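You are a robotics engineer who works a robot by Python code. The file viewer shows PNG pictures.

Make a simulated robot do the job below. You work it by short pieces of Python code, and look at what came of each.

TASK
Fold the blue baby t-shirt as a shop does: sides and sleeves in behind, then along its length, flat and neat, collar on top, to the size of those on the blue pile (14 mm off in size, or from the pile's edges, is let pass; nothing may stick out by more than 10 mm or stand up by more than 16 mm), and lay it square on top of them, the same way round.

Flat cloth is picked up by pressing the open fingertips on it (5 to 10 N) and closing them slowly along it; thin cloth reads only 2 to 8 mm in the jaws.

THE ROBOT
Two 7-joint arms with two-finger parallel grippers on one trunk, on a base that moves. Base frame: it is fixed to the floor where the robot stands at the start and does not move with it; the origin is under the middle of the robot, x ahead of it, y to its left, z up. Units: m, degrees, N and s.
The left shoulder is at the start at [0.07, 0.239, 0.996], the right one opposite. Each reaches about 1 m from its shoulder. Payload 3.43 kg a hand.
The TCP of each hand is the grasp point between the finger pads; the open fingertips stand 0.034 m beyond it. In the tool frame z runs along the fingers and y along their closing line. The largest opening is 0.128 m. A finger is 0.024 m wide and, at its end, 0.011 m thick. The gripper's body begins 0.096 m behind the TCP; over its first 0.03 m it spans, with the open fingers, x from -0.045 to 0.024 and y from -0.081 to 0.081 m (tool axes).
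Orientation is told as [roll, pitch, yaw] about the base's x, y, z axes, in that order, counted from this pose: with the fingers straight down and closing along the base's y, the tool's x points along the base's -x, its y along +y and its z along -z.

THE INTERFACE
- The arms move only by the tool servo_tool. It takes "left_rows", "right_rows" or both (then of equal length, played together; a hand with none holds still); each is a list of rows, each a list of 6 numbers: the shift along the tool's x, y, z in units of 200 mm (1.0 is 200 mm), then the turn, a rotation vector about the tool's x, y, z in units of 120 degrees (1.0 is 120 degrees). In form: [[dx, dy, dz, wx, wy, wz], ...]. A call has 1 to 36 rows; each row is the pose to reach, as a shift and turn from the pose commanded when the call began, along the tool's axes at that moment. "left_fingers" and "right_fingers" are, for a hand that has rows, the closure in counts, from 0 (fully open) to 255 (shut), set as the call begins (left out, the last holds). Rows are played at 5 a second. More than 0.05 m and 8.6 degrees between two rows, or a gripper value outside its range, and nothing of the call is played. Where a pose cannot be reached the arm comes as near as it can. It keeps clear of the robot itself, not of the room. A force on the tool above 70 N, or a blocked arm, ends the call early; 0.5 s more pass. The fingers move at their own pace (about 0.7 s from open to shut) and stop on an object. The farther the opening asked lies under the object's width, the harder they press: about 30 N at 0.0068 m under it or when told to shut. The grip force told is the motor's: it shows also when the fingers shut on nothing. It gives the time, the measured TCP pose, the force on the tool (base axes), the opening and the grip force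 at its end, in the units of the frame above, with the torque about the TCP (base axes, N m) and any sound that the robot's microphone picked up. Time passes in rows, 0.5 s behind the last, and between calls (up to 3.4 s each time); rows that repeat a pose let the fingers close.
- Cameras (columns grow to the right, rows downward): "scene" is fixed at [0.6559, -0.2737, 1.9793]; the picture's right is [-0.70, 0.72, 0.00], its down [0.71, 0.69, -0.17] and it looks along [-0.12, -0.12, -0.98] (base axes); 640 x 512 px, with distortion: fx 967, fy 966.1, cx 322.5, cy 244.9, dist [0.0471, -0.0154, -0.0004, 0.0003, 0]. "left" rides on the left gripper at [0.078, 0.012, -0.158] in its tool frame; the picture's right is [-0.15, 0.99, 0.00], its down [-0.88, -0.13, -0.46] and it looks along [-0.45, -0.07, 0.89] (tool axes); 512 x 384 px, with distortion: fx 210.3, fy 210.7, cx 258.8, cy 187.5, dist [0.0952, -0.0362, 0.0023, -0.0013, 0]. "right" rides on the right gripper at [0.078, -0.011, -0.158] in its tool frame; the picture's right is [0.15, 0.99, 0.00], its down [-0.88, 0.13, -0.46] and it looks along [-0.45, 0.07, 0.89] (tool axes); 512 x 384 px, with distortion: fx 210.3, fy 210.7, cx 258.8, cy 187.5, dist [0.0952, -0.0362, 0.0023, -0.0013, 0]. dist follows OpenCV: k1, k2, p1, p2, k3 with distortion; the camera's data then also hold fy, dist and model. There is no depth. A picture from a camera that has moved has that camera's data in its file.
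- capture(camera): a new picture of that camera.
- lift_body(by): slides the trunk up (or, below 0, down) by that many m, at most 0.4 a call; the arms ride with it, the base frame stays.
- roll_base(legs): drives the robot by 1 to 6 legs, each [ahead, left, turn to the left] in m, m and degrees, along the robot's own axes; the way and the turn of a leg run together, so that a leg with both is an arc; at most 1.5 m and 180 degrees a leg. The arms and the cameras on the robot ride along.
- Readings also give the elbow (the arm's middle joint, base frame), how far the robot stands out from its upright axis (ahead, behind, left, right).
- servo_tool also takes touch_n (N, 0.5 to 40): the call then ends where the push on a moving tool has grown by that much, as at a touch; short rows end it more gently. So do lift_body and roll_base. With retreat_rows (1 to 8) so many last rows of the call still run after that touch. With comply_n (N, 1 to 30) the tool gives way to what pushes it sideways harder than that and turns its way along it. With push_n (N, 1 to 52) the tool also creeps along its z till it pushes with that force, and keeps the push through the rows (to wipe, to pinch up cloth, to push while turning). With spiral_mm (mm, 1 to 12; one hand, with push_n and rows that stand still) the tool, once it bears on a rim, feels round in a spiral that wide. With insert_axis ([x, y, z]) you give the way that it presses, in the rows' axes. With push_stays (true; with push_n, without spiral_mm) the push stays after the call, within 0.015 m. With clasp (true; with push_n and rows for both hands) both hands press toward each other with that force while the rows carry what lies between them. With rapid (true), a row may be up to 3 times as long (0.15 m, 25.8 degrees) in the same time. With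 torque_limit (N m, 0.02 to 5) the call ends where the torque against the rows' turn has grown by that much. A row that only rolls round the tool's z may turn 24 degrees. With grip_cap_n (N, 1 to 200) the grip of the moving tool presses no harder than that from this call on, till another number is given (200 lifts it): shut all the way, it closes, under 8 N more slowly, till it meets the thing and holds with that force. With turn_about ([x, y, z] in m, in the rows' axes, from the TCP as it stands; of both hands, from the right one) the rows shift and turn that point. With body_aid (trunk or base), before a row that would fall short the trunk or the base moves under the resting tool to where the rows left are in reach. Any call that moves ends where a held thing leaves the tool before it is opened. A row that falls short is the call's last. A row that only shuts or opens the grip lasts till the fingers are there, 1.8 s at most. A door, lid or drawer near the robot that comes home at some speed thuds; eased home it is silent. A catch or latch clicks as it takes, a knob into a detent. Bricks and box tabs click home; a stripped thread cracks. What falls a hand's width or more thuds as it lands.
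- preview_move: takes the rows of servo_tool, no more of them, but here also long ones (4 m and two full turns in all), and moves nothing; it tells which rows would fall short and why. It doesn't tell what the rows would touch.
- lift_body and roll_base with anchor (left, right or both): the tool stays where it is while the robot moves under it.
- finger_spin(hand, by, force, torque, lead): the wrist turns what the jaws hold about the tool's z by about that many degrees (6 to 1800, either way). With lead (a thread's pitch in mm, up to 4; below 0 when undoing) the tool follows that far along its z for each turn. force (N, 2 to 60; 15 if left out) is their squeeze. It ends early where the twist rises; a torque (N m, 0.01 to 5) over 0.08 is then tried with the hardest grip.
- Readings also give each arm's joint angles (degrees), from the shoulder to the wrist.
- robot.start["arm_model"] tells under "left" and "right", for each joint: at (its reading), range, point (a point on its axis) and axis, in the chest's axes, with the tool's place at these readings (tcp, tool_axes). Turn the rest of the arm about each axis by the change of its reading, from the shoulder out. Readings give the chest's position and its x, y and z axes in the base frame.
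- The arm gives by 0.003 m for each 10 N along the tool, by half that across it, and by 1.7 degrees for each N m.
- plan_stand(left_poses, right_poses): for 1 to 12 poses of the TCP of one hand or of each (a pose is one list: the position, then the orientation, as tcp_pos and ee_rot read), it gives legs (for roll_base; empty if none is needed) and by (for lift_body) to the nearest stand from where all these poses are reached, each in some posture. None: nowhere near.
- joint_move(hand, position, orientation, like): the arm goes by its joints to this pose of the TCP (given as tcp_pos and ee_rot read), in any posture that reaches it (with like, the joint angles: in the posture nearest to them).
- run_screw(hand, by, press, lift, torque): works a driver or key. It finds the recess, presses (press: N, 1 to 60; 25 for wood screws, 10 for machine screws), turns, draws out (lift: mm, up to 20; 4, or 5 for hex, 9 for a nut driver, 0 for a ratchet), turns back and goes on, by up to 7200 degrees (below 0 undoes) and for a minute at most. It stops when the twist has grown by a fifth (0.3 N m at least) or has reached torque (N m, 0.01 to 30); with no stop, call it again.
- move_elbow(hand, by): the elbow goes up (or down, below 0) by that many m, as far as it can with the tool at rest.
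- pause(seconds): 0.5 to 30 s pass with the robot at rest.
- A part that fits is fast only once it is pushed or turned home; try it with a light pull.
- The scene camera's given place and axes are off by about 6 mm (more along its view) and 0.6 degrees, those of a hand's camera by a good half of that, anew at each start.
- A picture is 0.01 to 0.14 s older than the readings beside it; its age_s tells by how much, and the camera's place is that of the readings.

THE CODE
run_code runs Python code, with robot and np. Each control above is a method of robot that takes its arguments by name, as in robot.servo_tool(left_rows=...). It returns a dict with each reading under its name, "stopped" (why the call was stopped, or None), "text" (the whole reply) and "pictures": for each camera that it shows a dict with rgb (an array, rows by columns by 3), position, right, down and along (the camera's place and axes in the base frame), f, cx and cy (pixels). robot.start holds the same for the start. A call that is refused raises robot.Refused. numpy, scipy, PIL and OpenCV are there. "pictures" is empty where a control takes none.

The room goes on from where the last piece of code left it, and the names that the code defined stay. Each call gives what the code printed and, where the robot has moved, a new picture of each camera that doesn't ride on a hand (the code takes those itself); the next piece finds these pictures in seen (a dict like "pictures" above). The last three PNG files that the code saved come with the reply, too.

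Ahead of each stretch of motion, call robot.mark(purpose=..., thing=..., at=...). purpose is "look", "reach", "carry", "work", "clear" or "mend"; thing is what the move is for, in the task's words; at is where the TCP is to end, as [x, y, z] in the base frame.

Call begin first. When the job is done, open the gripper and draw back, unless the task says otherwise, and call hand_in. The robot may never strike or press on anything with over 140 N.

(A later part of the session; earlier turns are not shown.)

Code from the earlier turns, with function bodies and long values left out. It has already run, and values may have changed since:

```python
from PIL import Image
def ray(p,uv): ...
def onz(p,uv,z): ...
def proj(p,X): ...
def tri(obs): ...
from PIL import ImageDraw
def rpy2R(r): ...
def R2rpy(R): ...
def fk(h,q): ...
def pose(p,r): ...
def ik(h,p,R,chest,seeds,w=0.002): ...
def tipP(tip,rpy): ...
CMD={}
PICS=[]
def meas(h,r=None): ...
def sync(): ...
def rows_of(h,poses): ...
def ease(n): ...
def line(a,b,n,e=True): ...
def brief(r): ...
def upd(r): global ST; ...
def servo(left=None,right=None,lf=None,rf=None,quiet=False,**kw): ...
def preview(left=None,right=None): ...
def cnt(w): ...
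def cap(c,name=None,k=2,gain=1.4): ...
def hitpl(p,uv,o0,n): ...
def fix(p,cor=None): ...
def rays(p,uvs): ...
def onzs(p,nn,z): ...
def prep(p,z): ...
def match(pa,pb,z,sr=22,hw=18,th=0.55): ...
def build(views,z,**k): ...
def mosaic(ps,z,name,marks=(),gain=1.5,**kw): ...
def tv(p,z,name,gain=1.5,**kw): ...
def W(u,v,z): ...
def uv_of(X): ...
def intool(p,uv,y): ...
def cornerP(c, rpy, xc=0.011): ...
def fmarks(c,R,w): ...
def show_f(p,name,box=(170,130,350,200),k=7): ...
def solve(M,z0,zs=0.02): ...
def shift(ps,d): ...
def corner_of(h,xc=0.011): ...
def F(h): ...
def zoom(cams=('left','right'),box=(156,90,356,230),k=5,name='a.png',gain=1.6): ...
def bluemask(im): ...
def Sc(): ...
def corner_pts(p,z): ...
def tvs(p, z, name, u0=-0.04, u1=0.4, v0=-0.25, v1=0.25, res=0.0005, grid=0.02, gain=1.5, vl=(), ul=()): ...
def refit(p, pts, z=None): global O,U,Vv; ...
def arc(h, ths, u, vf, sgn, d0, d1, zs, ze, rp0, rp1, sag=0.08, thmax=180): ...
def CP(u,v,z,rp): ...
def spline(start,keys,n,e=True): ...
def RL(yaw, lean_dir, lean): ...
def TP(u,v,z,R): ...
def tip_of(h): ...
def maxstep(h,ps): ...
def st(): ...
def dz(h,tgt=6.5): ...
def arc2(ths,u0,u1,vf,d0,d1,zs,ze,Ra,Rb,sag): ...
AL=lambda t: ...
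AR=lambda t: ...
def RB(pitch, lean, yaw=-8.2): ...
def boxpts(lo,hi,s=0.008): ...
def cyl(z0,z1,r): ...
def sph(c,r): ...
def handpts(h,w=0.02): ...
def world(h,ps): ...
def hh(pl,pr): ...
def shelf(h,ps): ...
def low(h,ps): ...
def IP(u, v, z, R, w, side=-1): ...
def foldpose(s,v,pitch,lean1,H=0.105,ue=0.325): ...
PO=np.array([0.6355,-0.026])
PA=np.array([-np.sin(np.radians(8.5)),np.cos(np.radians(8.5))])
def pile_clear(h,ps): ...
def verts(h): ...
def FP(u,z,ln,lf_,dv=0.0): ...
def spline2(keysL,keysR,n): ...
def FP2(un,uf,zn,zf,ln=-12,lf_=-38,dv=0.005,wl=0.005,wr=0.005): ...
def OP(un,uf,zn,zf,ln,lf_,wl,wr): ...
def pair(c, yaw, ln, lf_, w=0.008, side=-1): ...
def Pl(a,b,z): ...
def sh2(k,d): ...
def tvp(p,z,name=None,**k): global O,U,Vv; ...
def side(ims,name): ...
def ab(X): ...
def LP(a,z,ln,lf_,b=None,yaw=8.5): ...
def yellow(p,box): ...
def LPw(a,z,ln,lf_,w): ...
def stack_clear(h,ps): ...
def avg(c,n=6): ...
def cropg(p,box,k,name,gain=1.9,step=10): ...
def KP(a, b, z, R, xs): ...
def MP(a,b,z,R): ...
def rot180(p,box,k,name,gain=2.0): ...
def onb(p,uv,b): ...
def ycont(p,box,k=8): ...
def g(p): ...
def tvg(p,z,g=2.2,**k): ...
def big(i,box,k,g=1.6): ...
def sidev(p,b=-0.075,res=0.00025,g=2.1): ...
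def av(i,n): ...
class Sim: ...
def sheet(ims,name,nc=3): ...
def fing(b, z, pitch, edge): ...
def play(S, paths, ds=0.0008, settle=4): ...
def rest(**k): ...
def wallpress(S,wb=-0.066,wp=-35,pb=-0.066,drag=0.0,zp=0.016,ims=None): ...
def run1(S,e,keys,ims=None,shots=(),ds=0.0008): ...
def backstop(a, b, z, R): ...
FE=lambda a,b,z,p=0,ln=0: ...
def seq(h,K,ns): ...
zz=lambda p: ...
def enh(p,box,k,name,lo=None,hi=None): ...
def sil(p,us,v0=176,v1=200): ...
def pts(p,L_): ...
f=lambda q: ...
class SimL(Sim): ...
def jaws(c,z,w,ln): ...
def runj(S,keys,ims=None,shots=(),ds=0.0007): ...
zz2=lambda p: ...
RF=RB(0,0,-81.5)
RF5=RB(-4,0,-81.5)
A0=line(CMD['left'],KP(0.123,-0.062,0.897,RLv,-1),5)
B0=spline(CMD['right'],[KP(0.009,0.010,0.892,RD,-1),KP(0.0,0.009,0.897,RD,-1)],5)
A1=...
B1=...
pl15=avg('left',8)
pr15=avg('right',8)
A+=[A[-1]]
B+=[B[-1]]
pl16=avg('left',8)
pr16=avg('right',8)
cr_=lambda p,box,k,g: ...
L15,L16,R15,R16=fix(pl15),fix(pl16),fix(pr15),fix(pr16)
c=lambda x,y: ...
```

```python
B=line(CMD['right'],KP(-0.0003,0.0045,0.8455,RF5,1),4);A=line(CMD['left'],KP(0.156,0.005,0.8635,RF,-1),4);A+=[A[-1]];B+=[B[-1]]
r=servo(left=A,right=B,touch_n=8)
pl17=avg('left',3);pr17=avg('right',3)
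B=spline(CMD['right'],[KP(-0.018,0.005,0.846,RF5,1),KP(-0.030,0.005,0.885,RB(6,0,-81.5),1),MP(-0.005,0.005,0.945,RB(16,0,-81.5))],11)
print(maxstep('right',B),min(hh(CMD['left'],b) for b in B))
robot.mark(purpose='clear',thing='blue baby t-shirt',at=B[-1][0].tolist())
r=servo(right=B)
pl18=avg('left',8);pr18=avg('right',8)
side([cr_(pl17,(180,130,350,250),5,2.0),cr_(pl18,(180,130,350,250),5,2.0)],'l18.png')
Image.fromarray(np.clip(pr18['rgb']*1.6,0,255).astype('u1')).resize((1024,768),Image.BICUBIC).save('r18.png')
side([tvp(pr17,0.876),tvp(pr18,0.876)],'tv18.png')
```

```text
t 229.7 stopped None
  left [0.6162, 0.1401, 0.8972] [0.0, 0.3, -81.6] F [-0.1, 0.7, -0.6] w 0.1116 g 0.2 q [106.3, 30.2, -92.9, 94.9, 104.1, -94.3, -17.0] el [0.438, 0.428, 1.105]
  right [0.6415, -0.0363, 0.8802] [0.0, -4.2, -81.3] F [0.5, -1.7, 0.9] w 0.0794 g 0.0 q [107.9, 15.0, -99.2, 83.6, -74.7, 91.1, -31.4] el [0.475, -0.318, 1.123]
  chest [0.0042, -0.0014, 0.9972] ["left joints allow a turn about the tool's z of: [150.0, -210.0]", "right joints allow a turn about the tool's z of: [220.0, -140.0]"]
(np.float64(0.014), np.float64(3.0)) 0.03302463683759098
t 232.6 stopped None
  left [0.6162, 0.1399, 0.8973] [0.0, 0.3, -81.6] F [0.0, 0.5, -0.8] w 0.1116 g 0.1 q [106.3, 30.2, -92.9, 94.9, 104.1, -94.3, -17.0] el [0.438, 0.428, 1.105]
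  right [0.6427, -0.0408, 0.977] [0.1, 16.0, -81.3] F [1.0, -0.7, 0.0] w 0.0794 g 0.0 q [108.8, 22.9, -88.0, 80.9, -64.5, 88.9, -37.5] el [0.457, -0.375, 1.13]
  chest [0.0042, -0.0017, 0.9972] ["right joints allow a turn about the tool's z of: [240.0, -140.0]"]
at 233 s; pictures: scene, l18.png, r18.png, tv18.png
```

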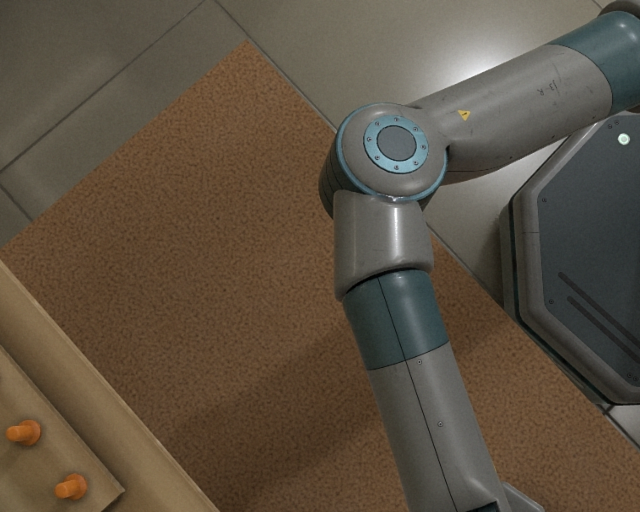

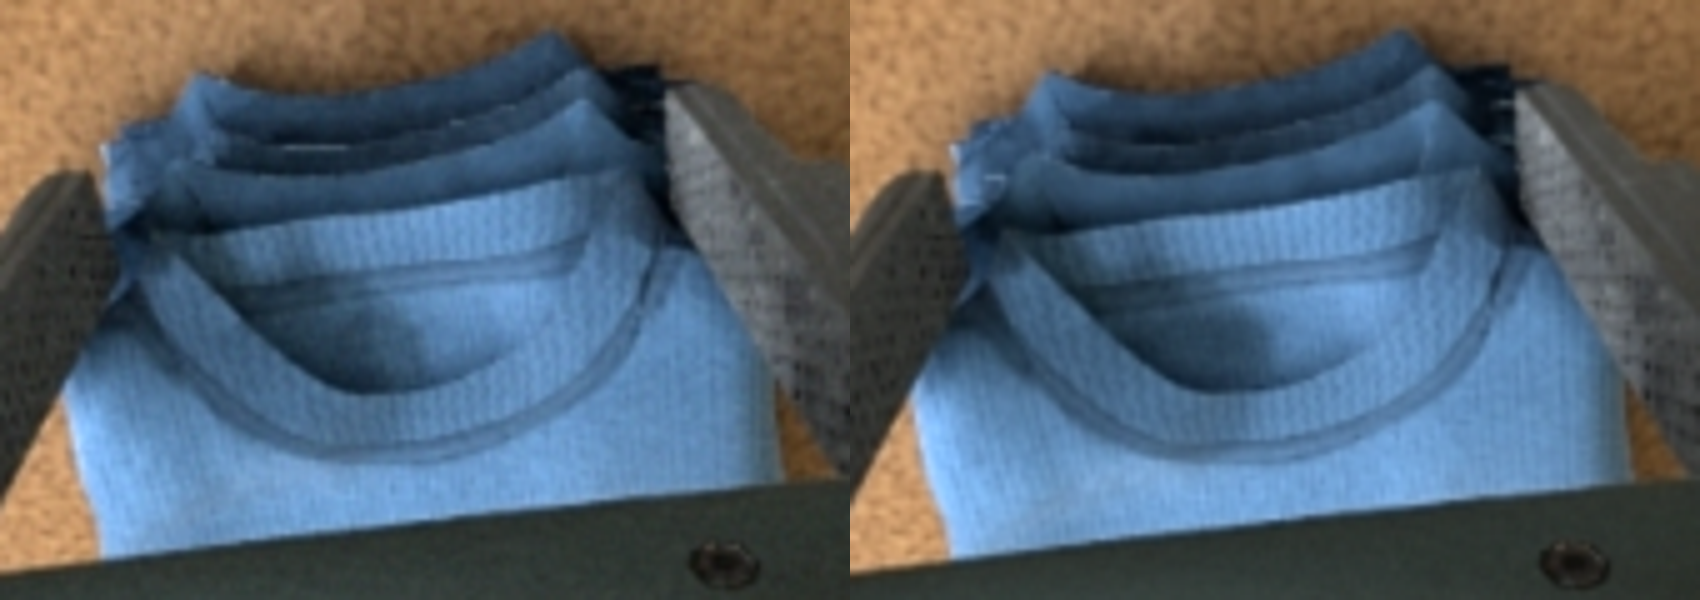

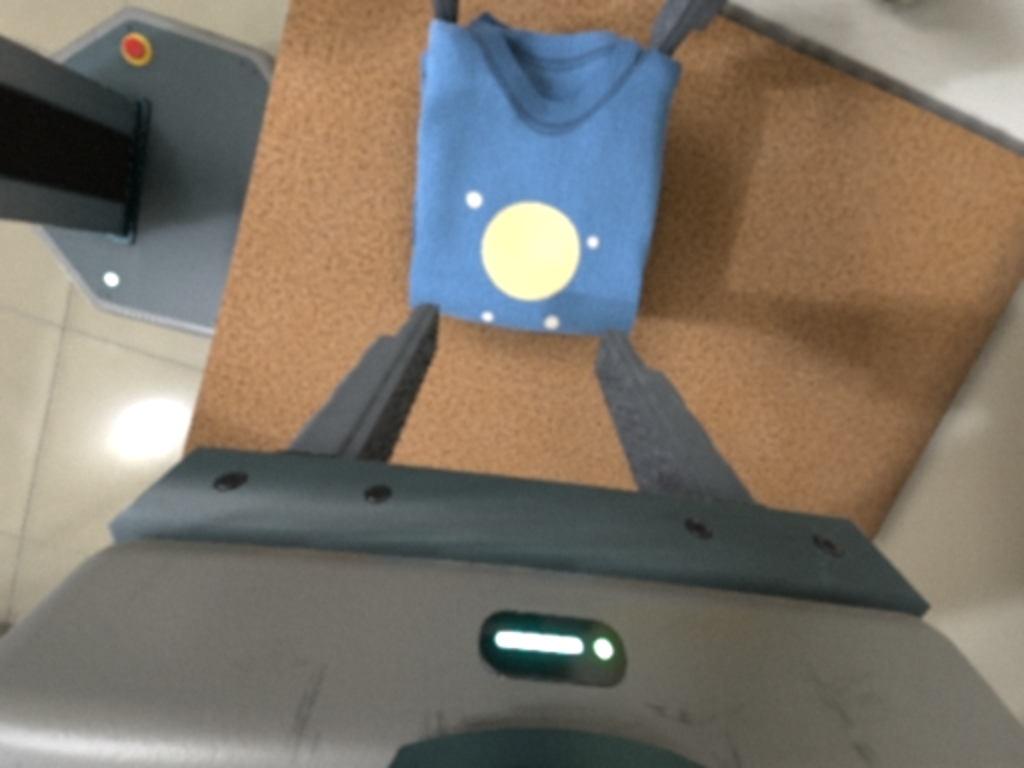

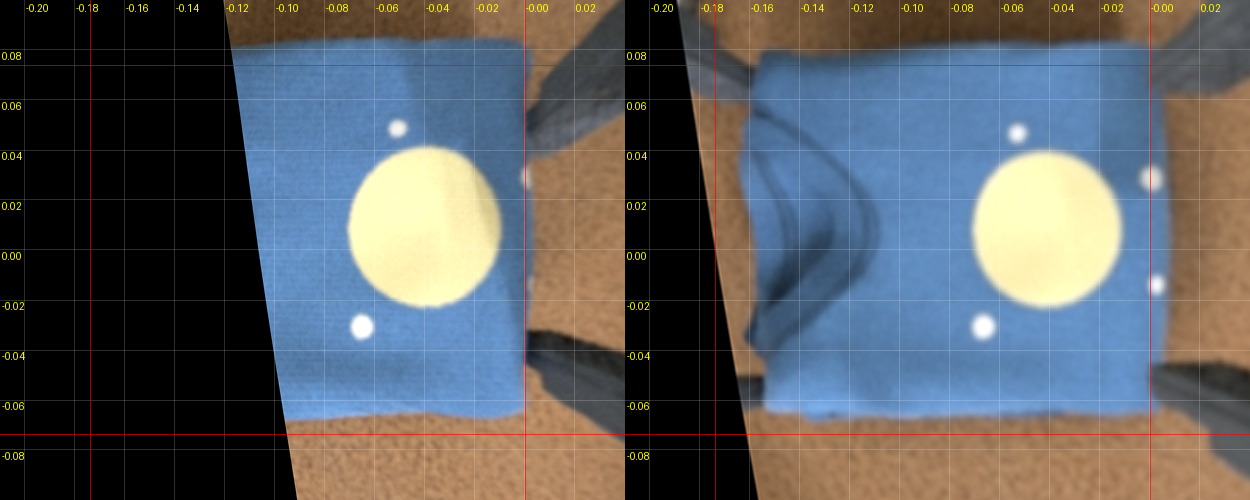

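```python
A=spline(CMD['left'],[KP(0.176,0.005,0.8645,RF,-1),MP(0.205,0.005,0.89,RB(-14,0,-81.5)),MP(0.245,0.003,0.945,RB(-42,0,-81.5))],12)
print(maxstep('left',A),min(shelf('left',a) for a in A));pv=preview(left=A)['text'];assert 'every row' in pv
robot.mark(purpose='clear',thing='blue baby t-shirt',at=A[-1][0].tolist())
r=servo(left=A)
pl19=avg('left',16);pr19=avg('right',16);L19,R19=fix(pl19),fix(pr19)
cropg(pl19,(185,75,335,205),7,'l19.png',gain=2.1)
cropg(pr19,(190,0,355,180),6,'r19.png',gain=1.6)
side([tvp(pr19,0.88),tvp(pr19,0.865)],'tv19.png')
```

```text
(np.float64(0.014), np.float64(4.7)) 0.11417973226848992
every row is in reach
t 235.8 stopped None
  left [0.5996, 0.2392, 0.9707] [0.2, -41.9, -81.7] F [-2.2, 2.1, -0.4] w 0.1116 g 0.0 q [96.7, 57.9, -75.4, 99.5, 122.4, -75.6, -37.6] el [0.318, 0.586, 1.034]
  right [0.6426, -0.04, 0.9771] [0.1, 16.0, -81.3] F [0.9, -0.7, 0.2] w 0.0794 g 0.1 q [109.6, 22.8, -89.2, 80.7, -63.7, 88.2, -37.9] el [0.455, -0.375, 1.133]
  chest [0.0037, -0.0007, 0.996] ["left joints allow a turn about the tool's z of: [140.0, -240.0]"]
at 236 s; pictures: scene, l19.png, r19.png, tv19.png
```

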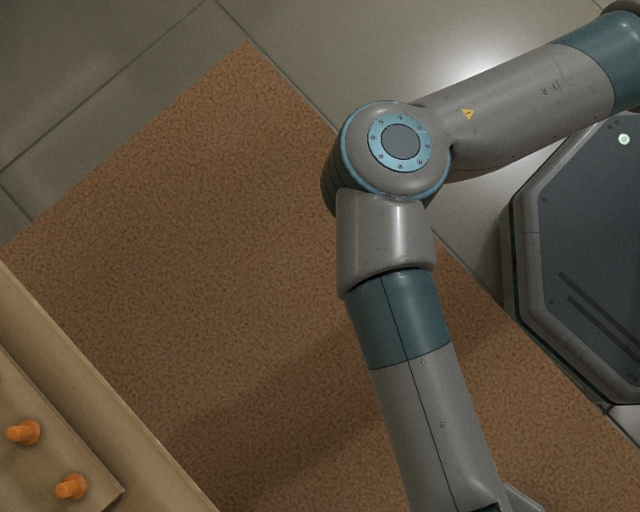

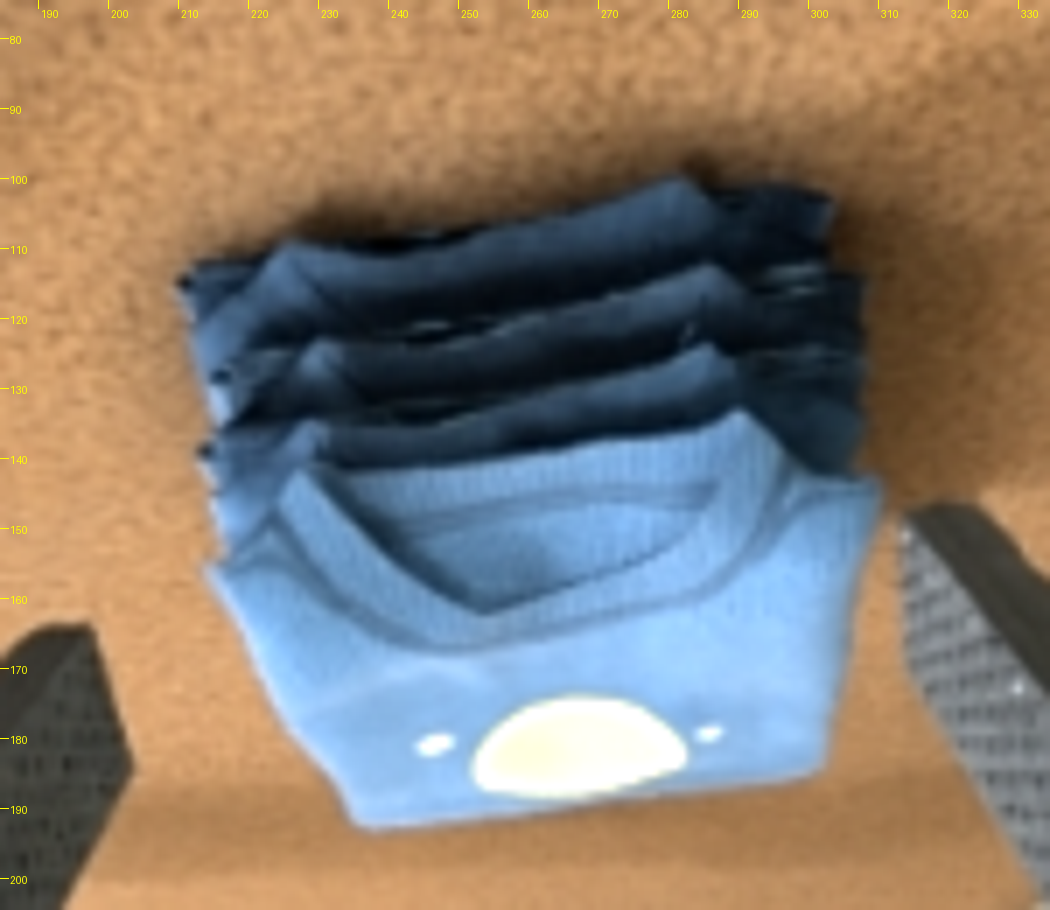

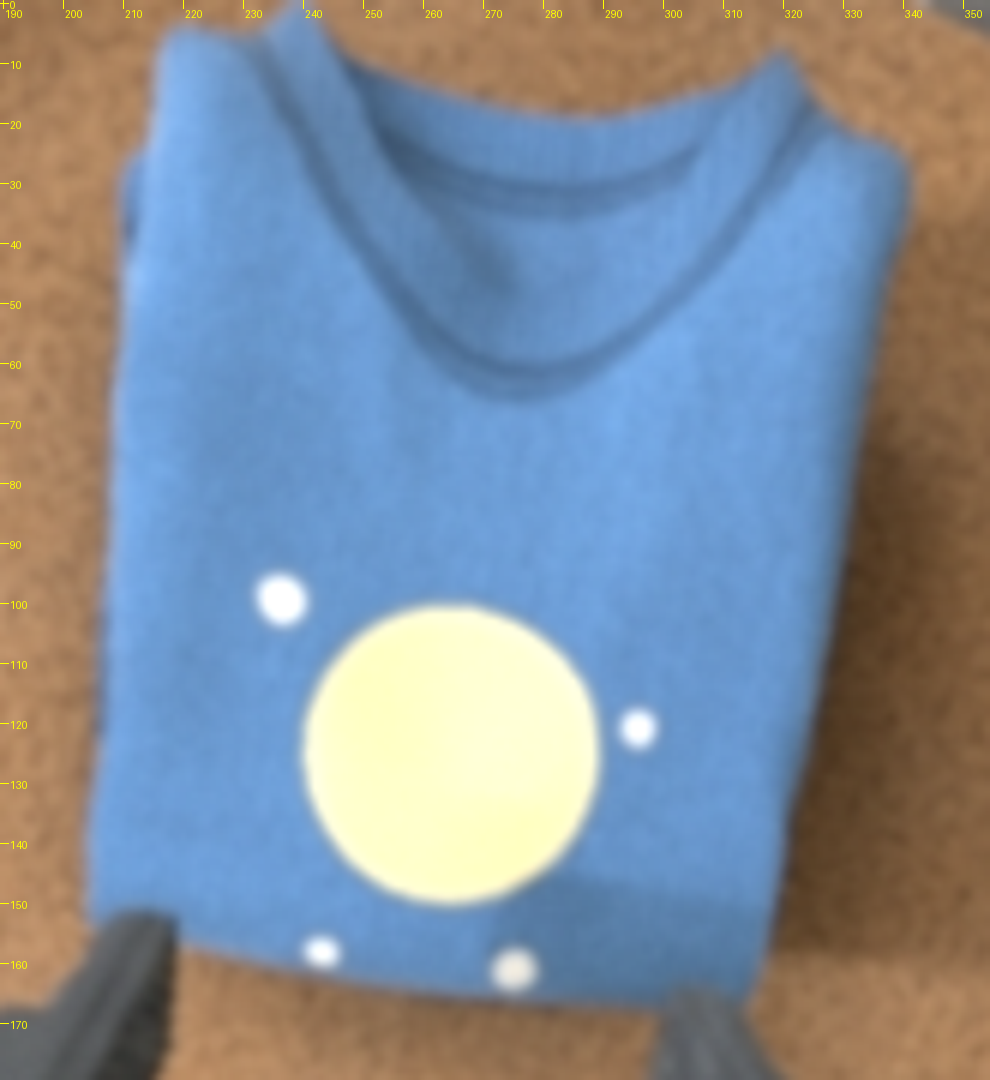

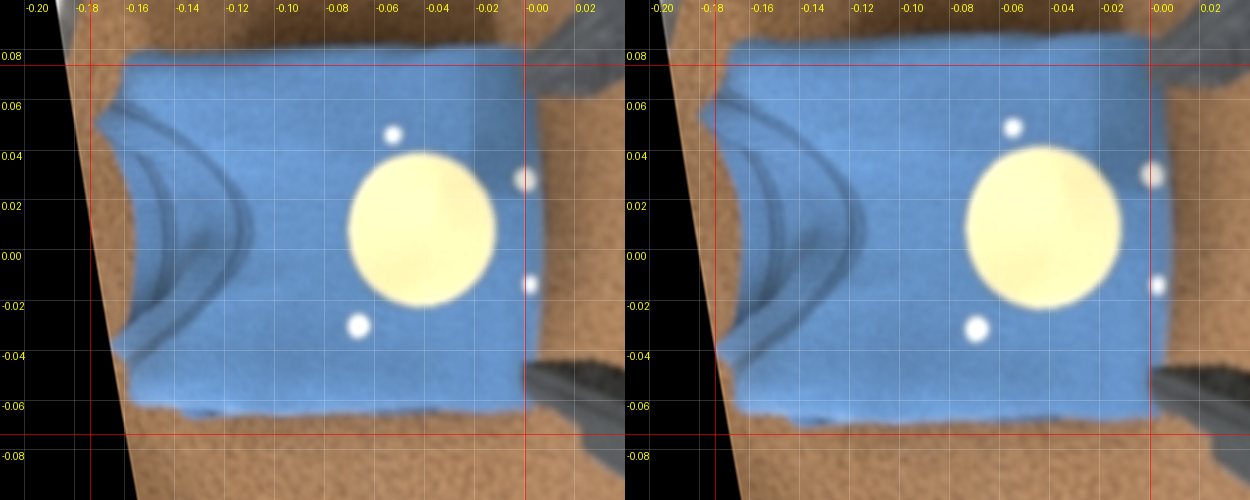

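```python
for n,ul,ur in[('tip far',(290,133),(319.7,7.5)),('tip near',(227.3,141.3),(239.3,-1.5)),('sh far',(310,144),(340.5,26)),('sh near',(213.8,156),(217,4.5)),('star',(246.7,180.8),(236.5,99.2)),('far star',(285.7,179.2),(295.8,120.8)),('neck back',(260,139.7),(280,18.8)),('seam front',(262,166),(277,66))]:
    X,e=tri([(L19,ul),(R19,ur)]);print(n,np.round(ab(X),4),np.round(e,4))
def ona(p,uv,a):
    o,d=ray(p,uv);t=(a-(o[:2]-PO)@PA)/(d[:2]@PA);return np.round(ab(o+t*d),4)
print('nose top',[ona(L19,uv,0.008)[1:].tolist() for uv in sil(pl19,[237,242,248,254,262,272,284,290,296,300],180,200)])
for n,uv,z in[('bottom far tip',(281.5,99.5),0.810),('bottom near tip',(225.5,109),0.810),('2nd far',(286,112),0.8306),('2nd near',(230.5,123),0.8306),('top far',(285.5,123.3),0.851),('top near',(229,134.5),0.851),('top near corner',(212.5,139),0.843),('top far corner',(307,124),0.843),('2nd near corner',(215,128),0.822),('2nd far corner',(308,114.5),0.822),('bot near corner',(209.5,115),0.803),('bot far corner',(303.5,103),0.803)]:
    print(n,np.round(ab(onz(L19,uv,z)),4))
mine=pts(R19,[((204,152),.876),((220,157.5),.876),((245,162.7),.876),((270,165.5),.876),((298,167.3),.876),((314,166),.876),((326,112),.879),((333,66),.879),((341.3,30),.874),((326,20),.872),((319.7,7.5),.865),((310,14.5),.868),((285,18.8),.868),((250,10),.868),((239.3,-1.5),.865),((232,5),.87),((217,4.5),.874),((213.7,24),.879),((210,27),.865),((209,60),.877),((206,120),.872)])
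print(np.round(mine,4).tolist());print('length',np.ptp(mine[:,0]).round(4),'width',np.ptp(mine[:,1]).round(4))
I=tvp(PICS[1],0.852,res=0.00025);d=ImageDraw.Draw(I);f=lambda q:((0.21-q[0])/0.00025,(0.1-q[1])/0.00025)
d.line([f(q) for q in mine]+[f(mine[0])],fill=(255,0,255),width=2);I.save('ov2.png')
cr_(pl19,(185,85,335,205),7,2.6).rotate(180).save('l19r.png')
```

```text
tip far [0.1799 0.0523 0.8678] [0.0007 0.0007]
tip near [ 0.1759 -0.0397  0.8638] [0.0005 0.0005]
sh far [0.1606 0.079  0.8779] [0.0008 0.0008]
sh near [ 0.1602 -0.0635  0.8754] [0.001 0.001]
star [ 0.0664 -0.03    0.8831] [0. 0.]
far star [0.0525 0.045  0.8845] [0.0001 0.0001]
neck back [0.1652 0.0088 0.8617] [0.0008 0.0008]
seam front [0.1104 0.0086 0.8785] [0.0043 0.0043]
nose top [[-0.0609, 0.8835], [-0.0499, 0.8848], [-0.0367, 0.885], [-0.0235, 0.8852], [-0.006, 0.8852], [0.016, 0.8832], [0.0417, 0.8848], [0.0546, 0.885], [0.0673, 0.8852], [0.076, 0.884]]
bottom far tip [0.1821 0.047  0.81  ]
bottom near tip [ 0.1804 -0.0383  0.81  ]
2nd far [0.1789 0.0509 0.8306]
2nd near [ 0.1731 -0.0334  0.8306]
top far [0.1805 0.0474 0.851 ]
top near [ 0.1737 -0.0366  0.851 ]
top near corner [ 0.1569 -0.0669  0.843 ]
top far corner [0.1601 0.0814 0.843 ]
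2nd near corner [ 0.1555 -0.0627  0.822 ]
2nd far corner [0.1545 0.087  0.822 ]
bot near corner [ 0.1646 -0.0682  0.803 ]
bot far corner [0.1593 0.0825 0.803 ]
[[-0.0015, -0.0645], [-0.0056, -0.0437], [-0.0077, -0.0106], [-0.0068, 0.0228], [-0.0041, 0.0603], [0.0005, 0.0813], [0.0685, 0.0817], [0.1194, 0.0787], [0.1588, 0.0813], [0.1669, 0.0619], [0.1816, 0.0536], [0.1715, 0.0432], [0.1629, 0.015], [0.1649, -0.0264], [0.1753, -0.0401], [0.1651, -0.0469], [0.1606, -0.0628], [0.1395, -0.0638], [0.142, -0.0707], [0.1041, -0.0666], [0.0383, -0.0661]]
length 0.1893 width 0.1524
at 236 s; pictures: ov2.png, l19r.png
```

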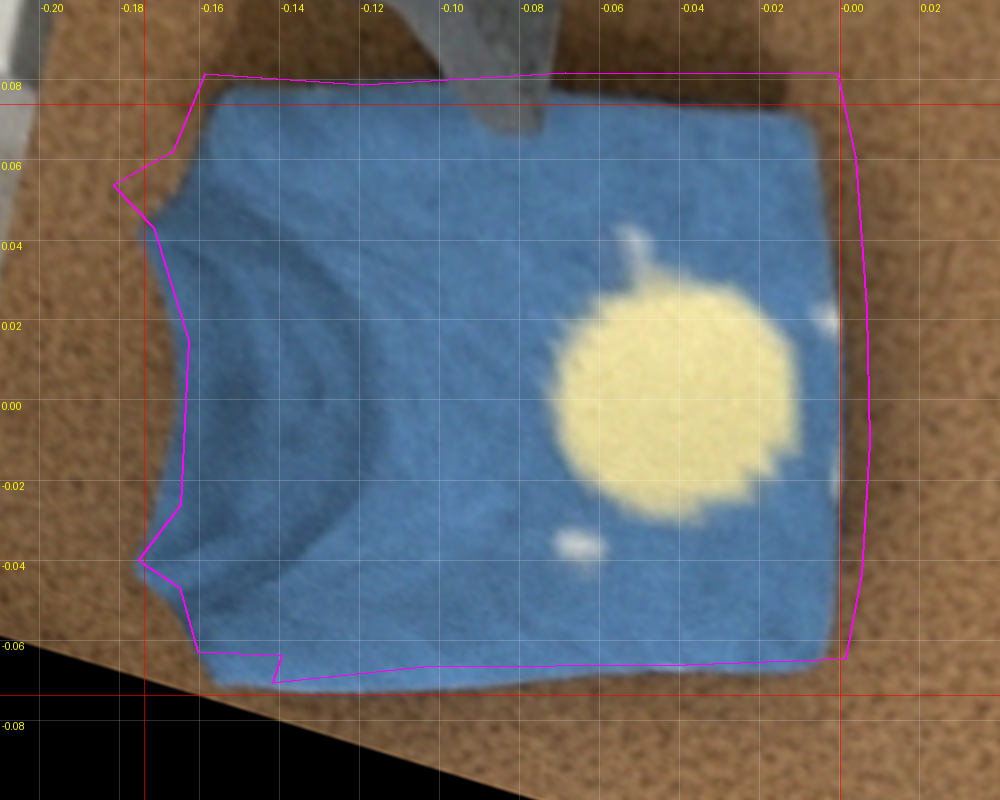

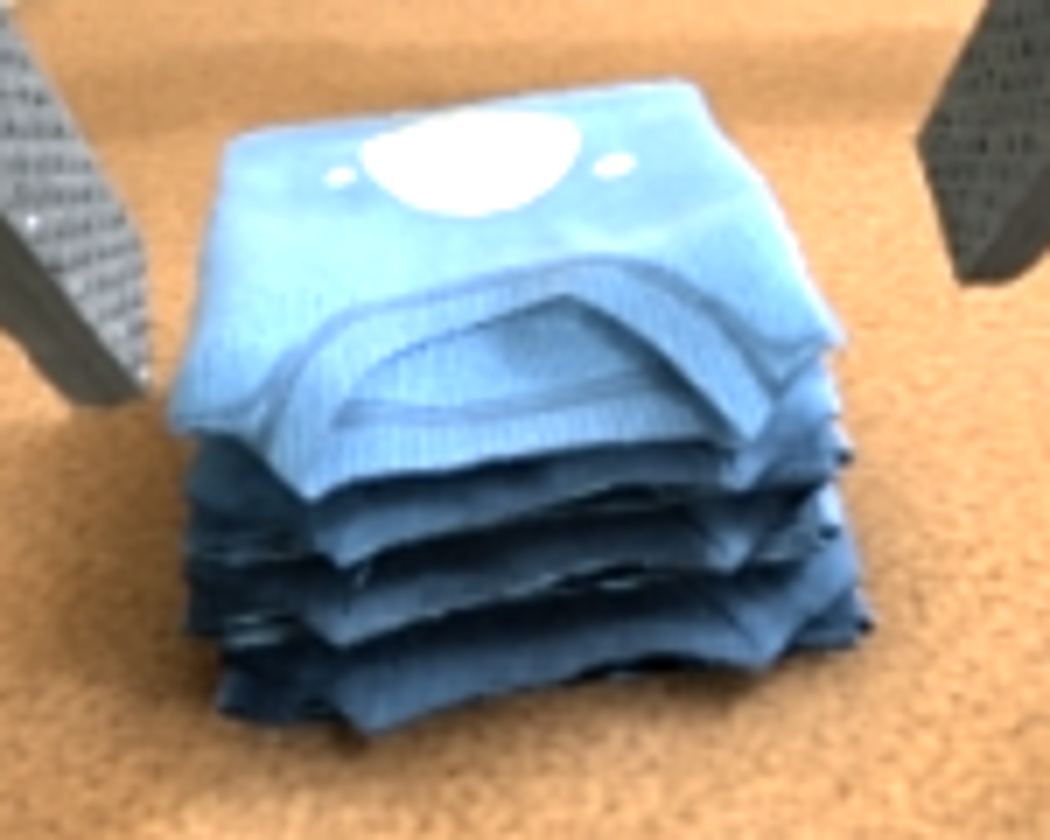

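```python
print('collar front',ona(L19,(253.5,162.3),0.125),ona(L19,(250,167.3),0.113))
A=spline(CMD['left'],[(np.array([0.56,0.30,1.02]),RB(-42,0,-75))],9)
B=spline(CMD['right'],[(np.array([0.61,-0.10,1.01]),RB(22,0,-81.5)),(np.array([0.55,-0.20,1.03]),RB(30,0,-81.5))],9)
pv=preview(left=A,right=B)['text'];print(maxstep('left',A),maxstep('right',B),min(shelf('left',a) for a in A),min(shelf('right',b) for b in B))
assert 'every row' in pv
robot.mark(purpose='clear',thing='blue baby t-shirt',at=B[-1][0].tolist())
r=servo(left=A,right=B,lf=0,rf=0)
pl20=avg('left',10);pr20=avg('right',10)
Image.fromarray(np.clip(pl20['rgb']*1.7,0,255).astype('u1')).resize((1024,768),Image.BICUBIC).save('l20.png')
Image.fromarray(np.clip(pr20['rgb']*1.6,0,255).astype('u1')).resize((1024,768),Image.BICUBIC).save('r20.png')
side([tvp(pl20,0.872),tvp(pr20,0.876)],'tv20.png')
```

```text
collar front [ 0.125  -0.0084  0.8765] [ 0.113  -0.0163  0.8788]
every row is in reach
(np.float64(0.012), np.float64(0.9)) (np.float64(0.027), np.float64(2.0)) 0.14453166131067485 0.05850379311356624
t 238.4 stopped None
  left [0.5606, 0.2989, 1.02] [0.1, -42.2, -75.3] F [-2.3, 1.6, -0.1] w 0.1277 g 0.0 q [101.8, 66.1, -73.6, 102.5, 124.9, -79.7, -32.8] el [0.262, 0.618, 1.048]
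  right [0.5503, -0.2011, 1.0295] [-0.2, 29.8, -81.8] F [1.3, -0.2, 0.9] w 0.1277 g 0.0 q [109.5, 50.0, -80.5, 98.6, -52.3, 89.8, -41.1] el [0.354, -0.547, 1.103]
  chest [0.0031, -0.0013, 0.9973] ["left joints allow a turn about the tool's z of: [140.0, -210.0]", "right joints allow a turn about the tool's z of: [240.0, -140.0]"]
at 238 s; pictures: scene, l20.png, r20.png, tv20.png
```

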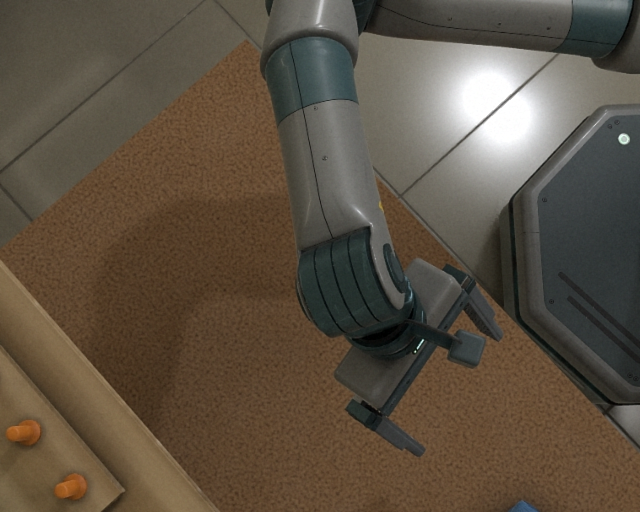

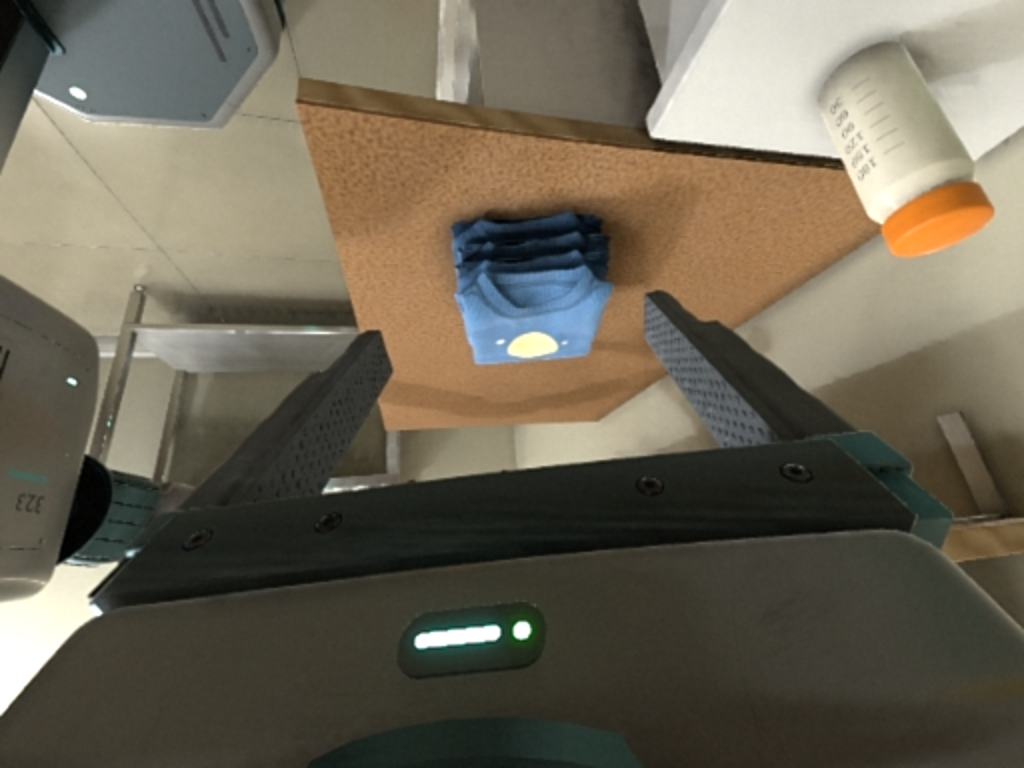

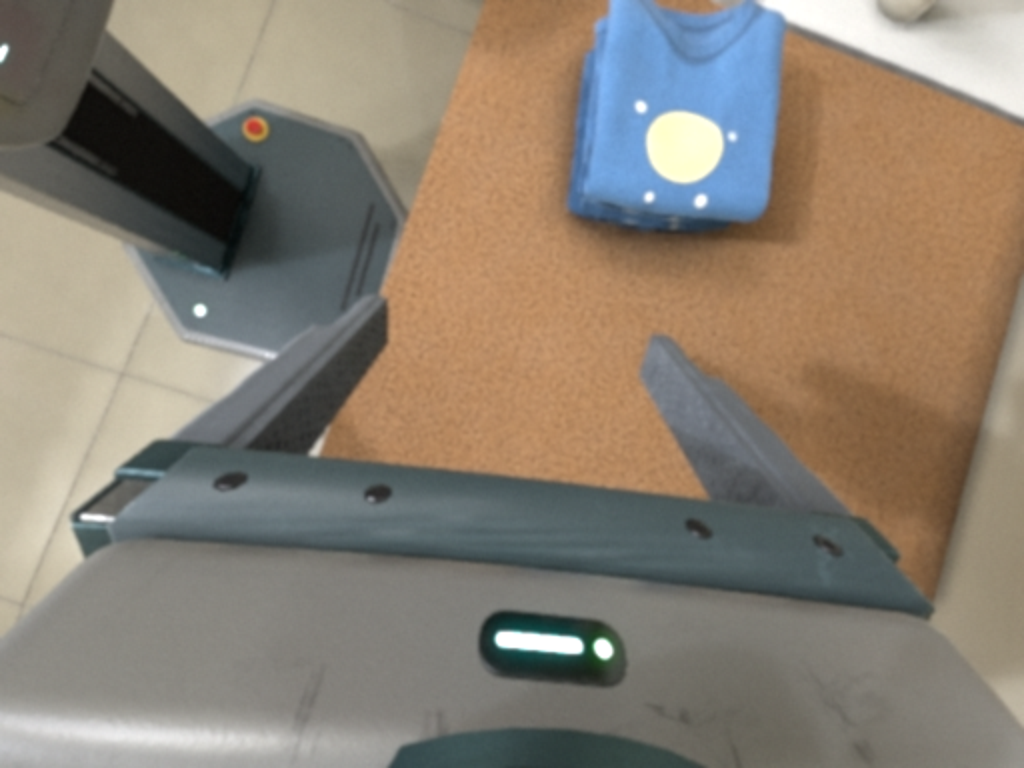

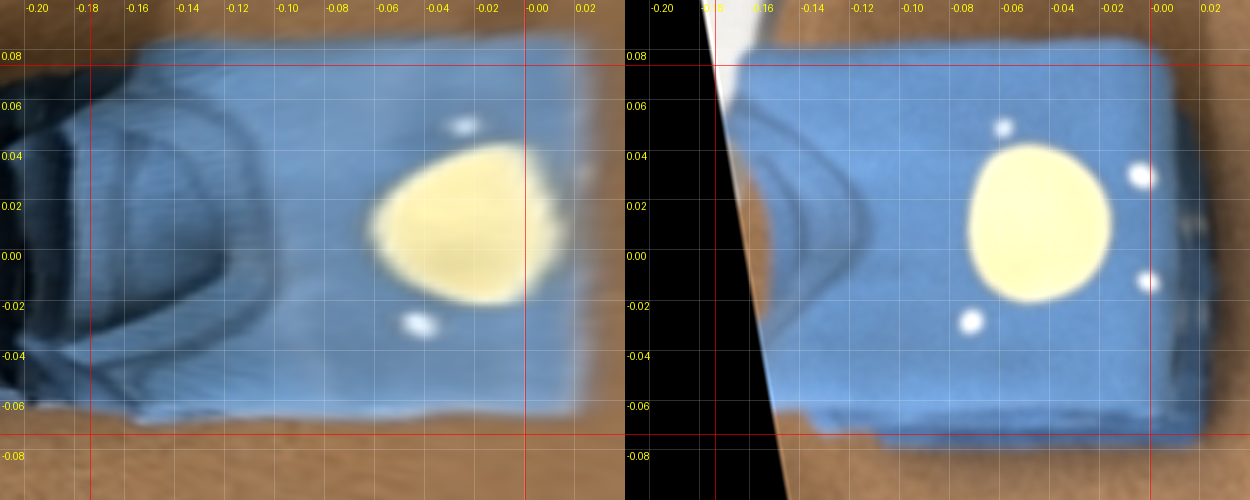

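Request:
hand_in()

```text
Handed in.
```

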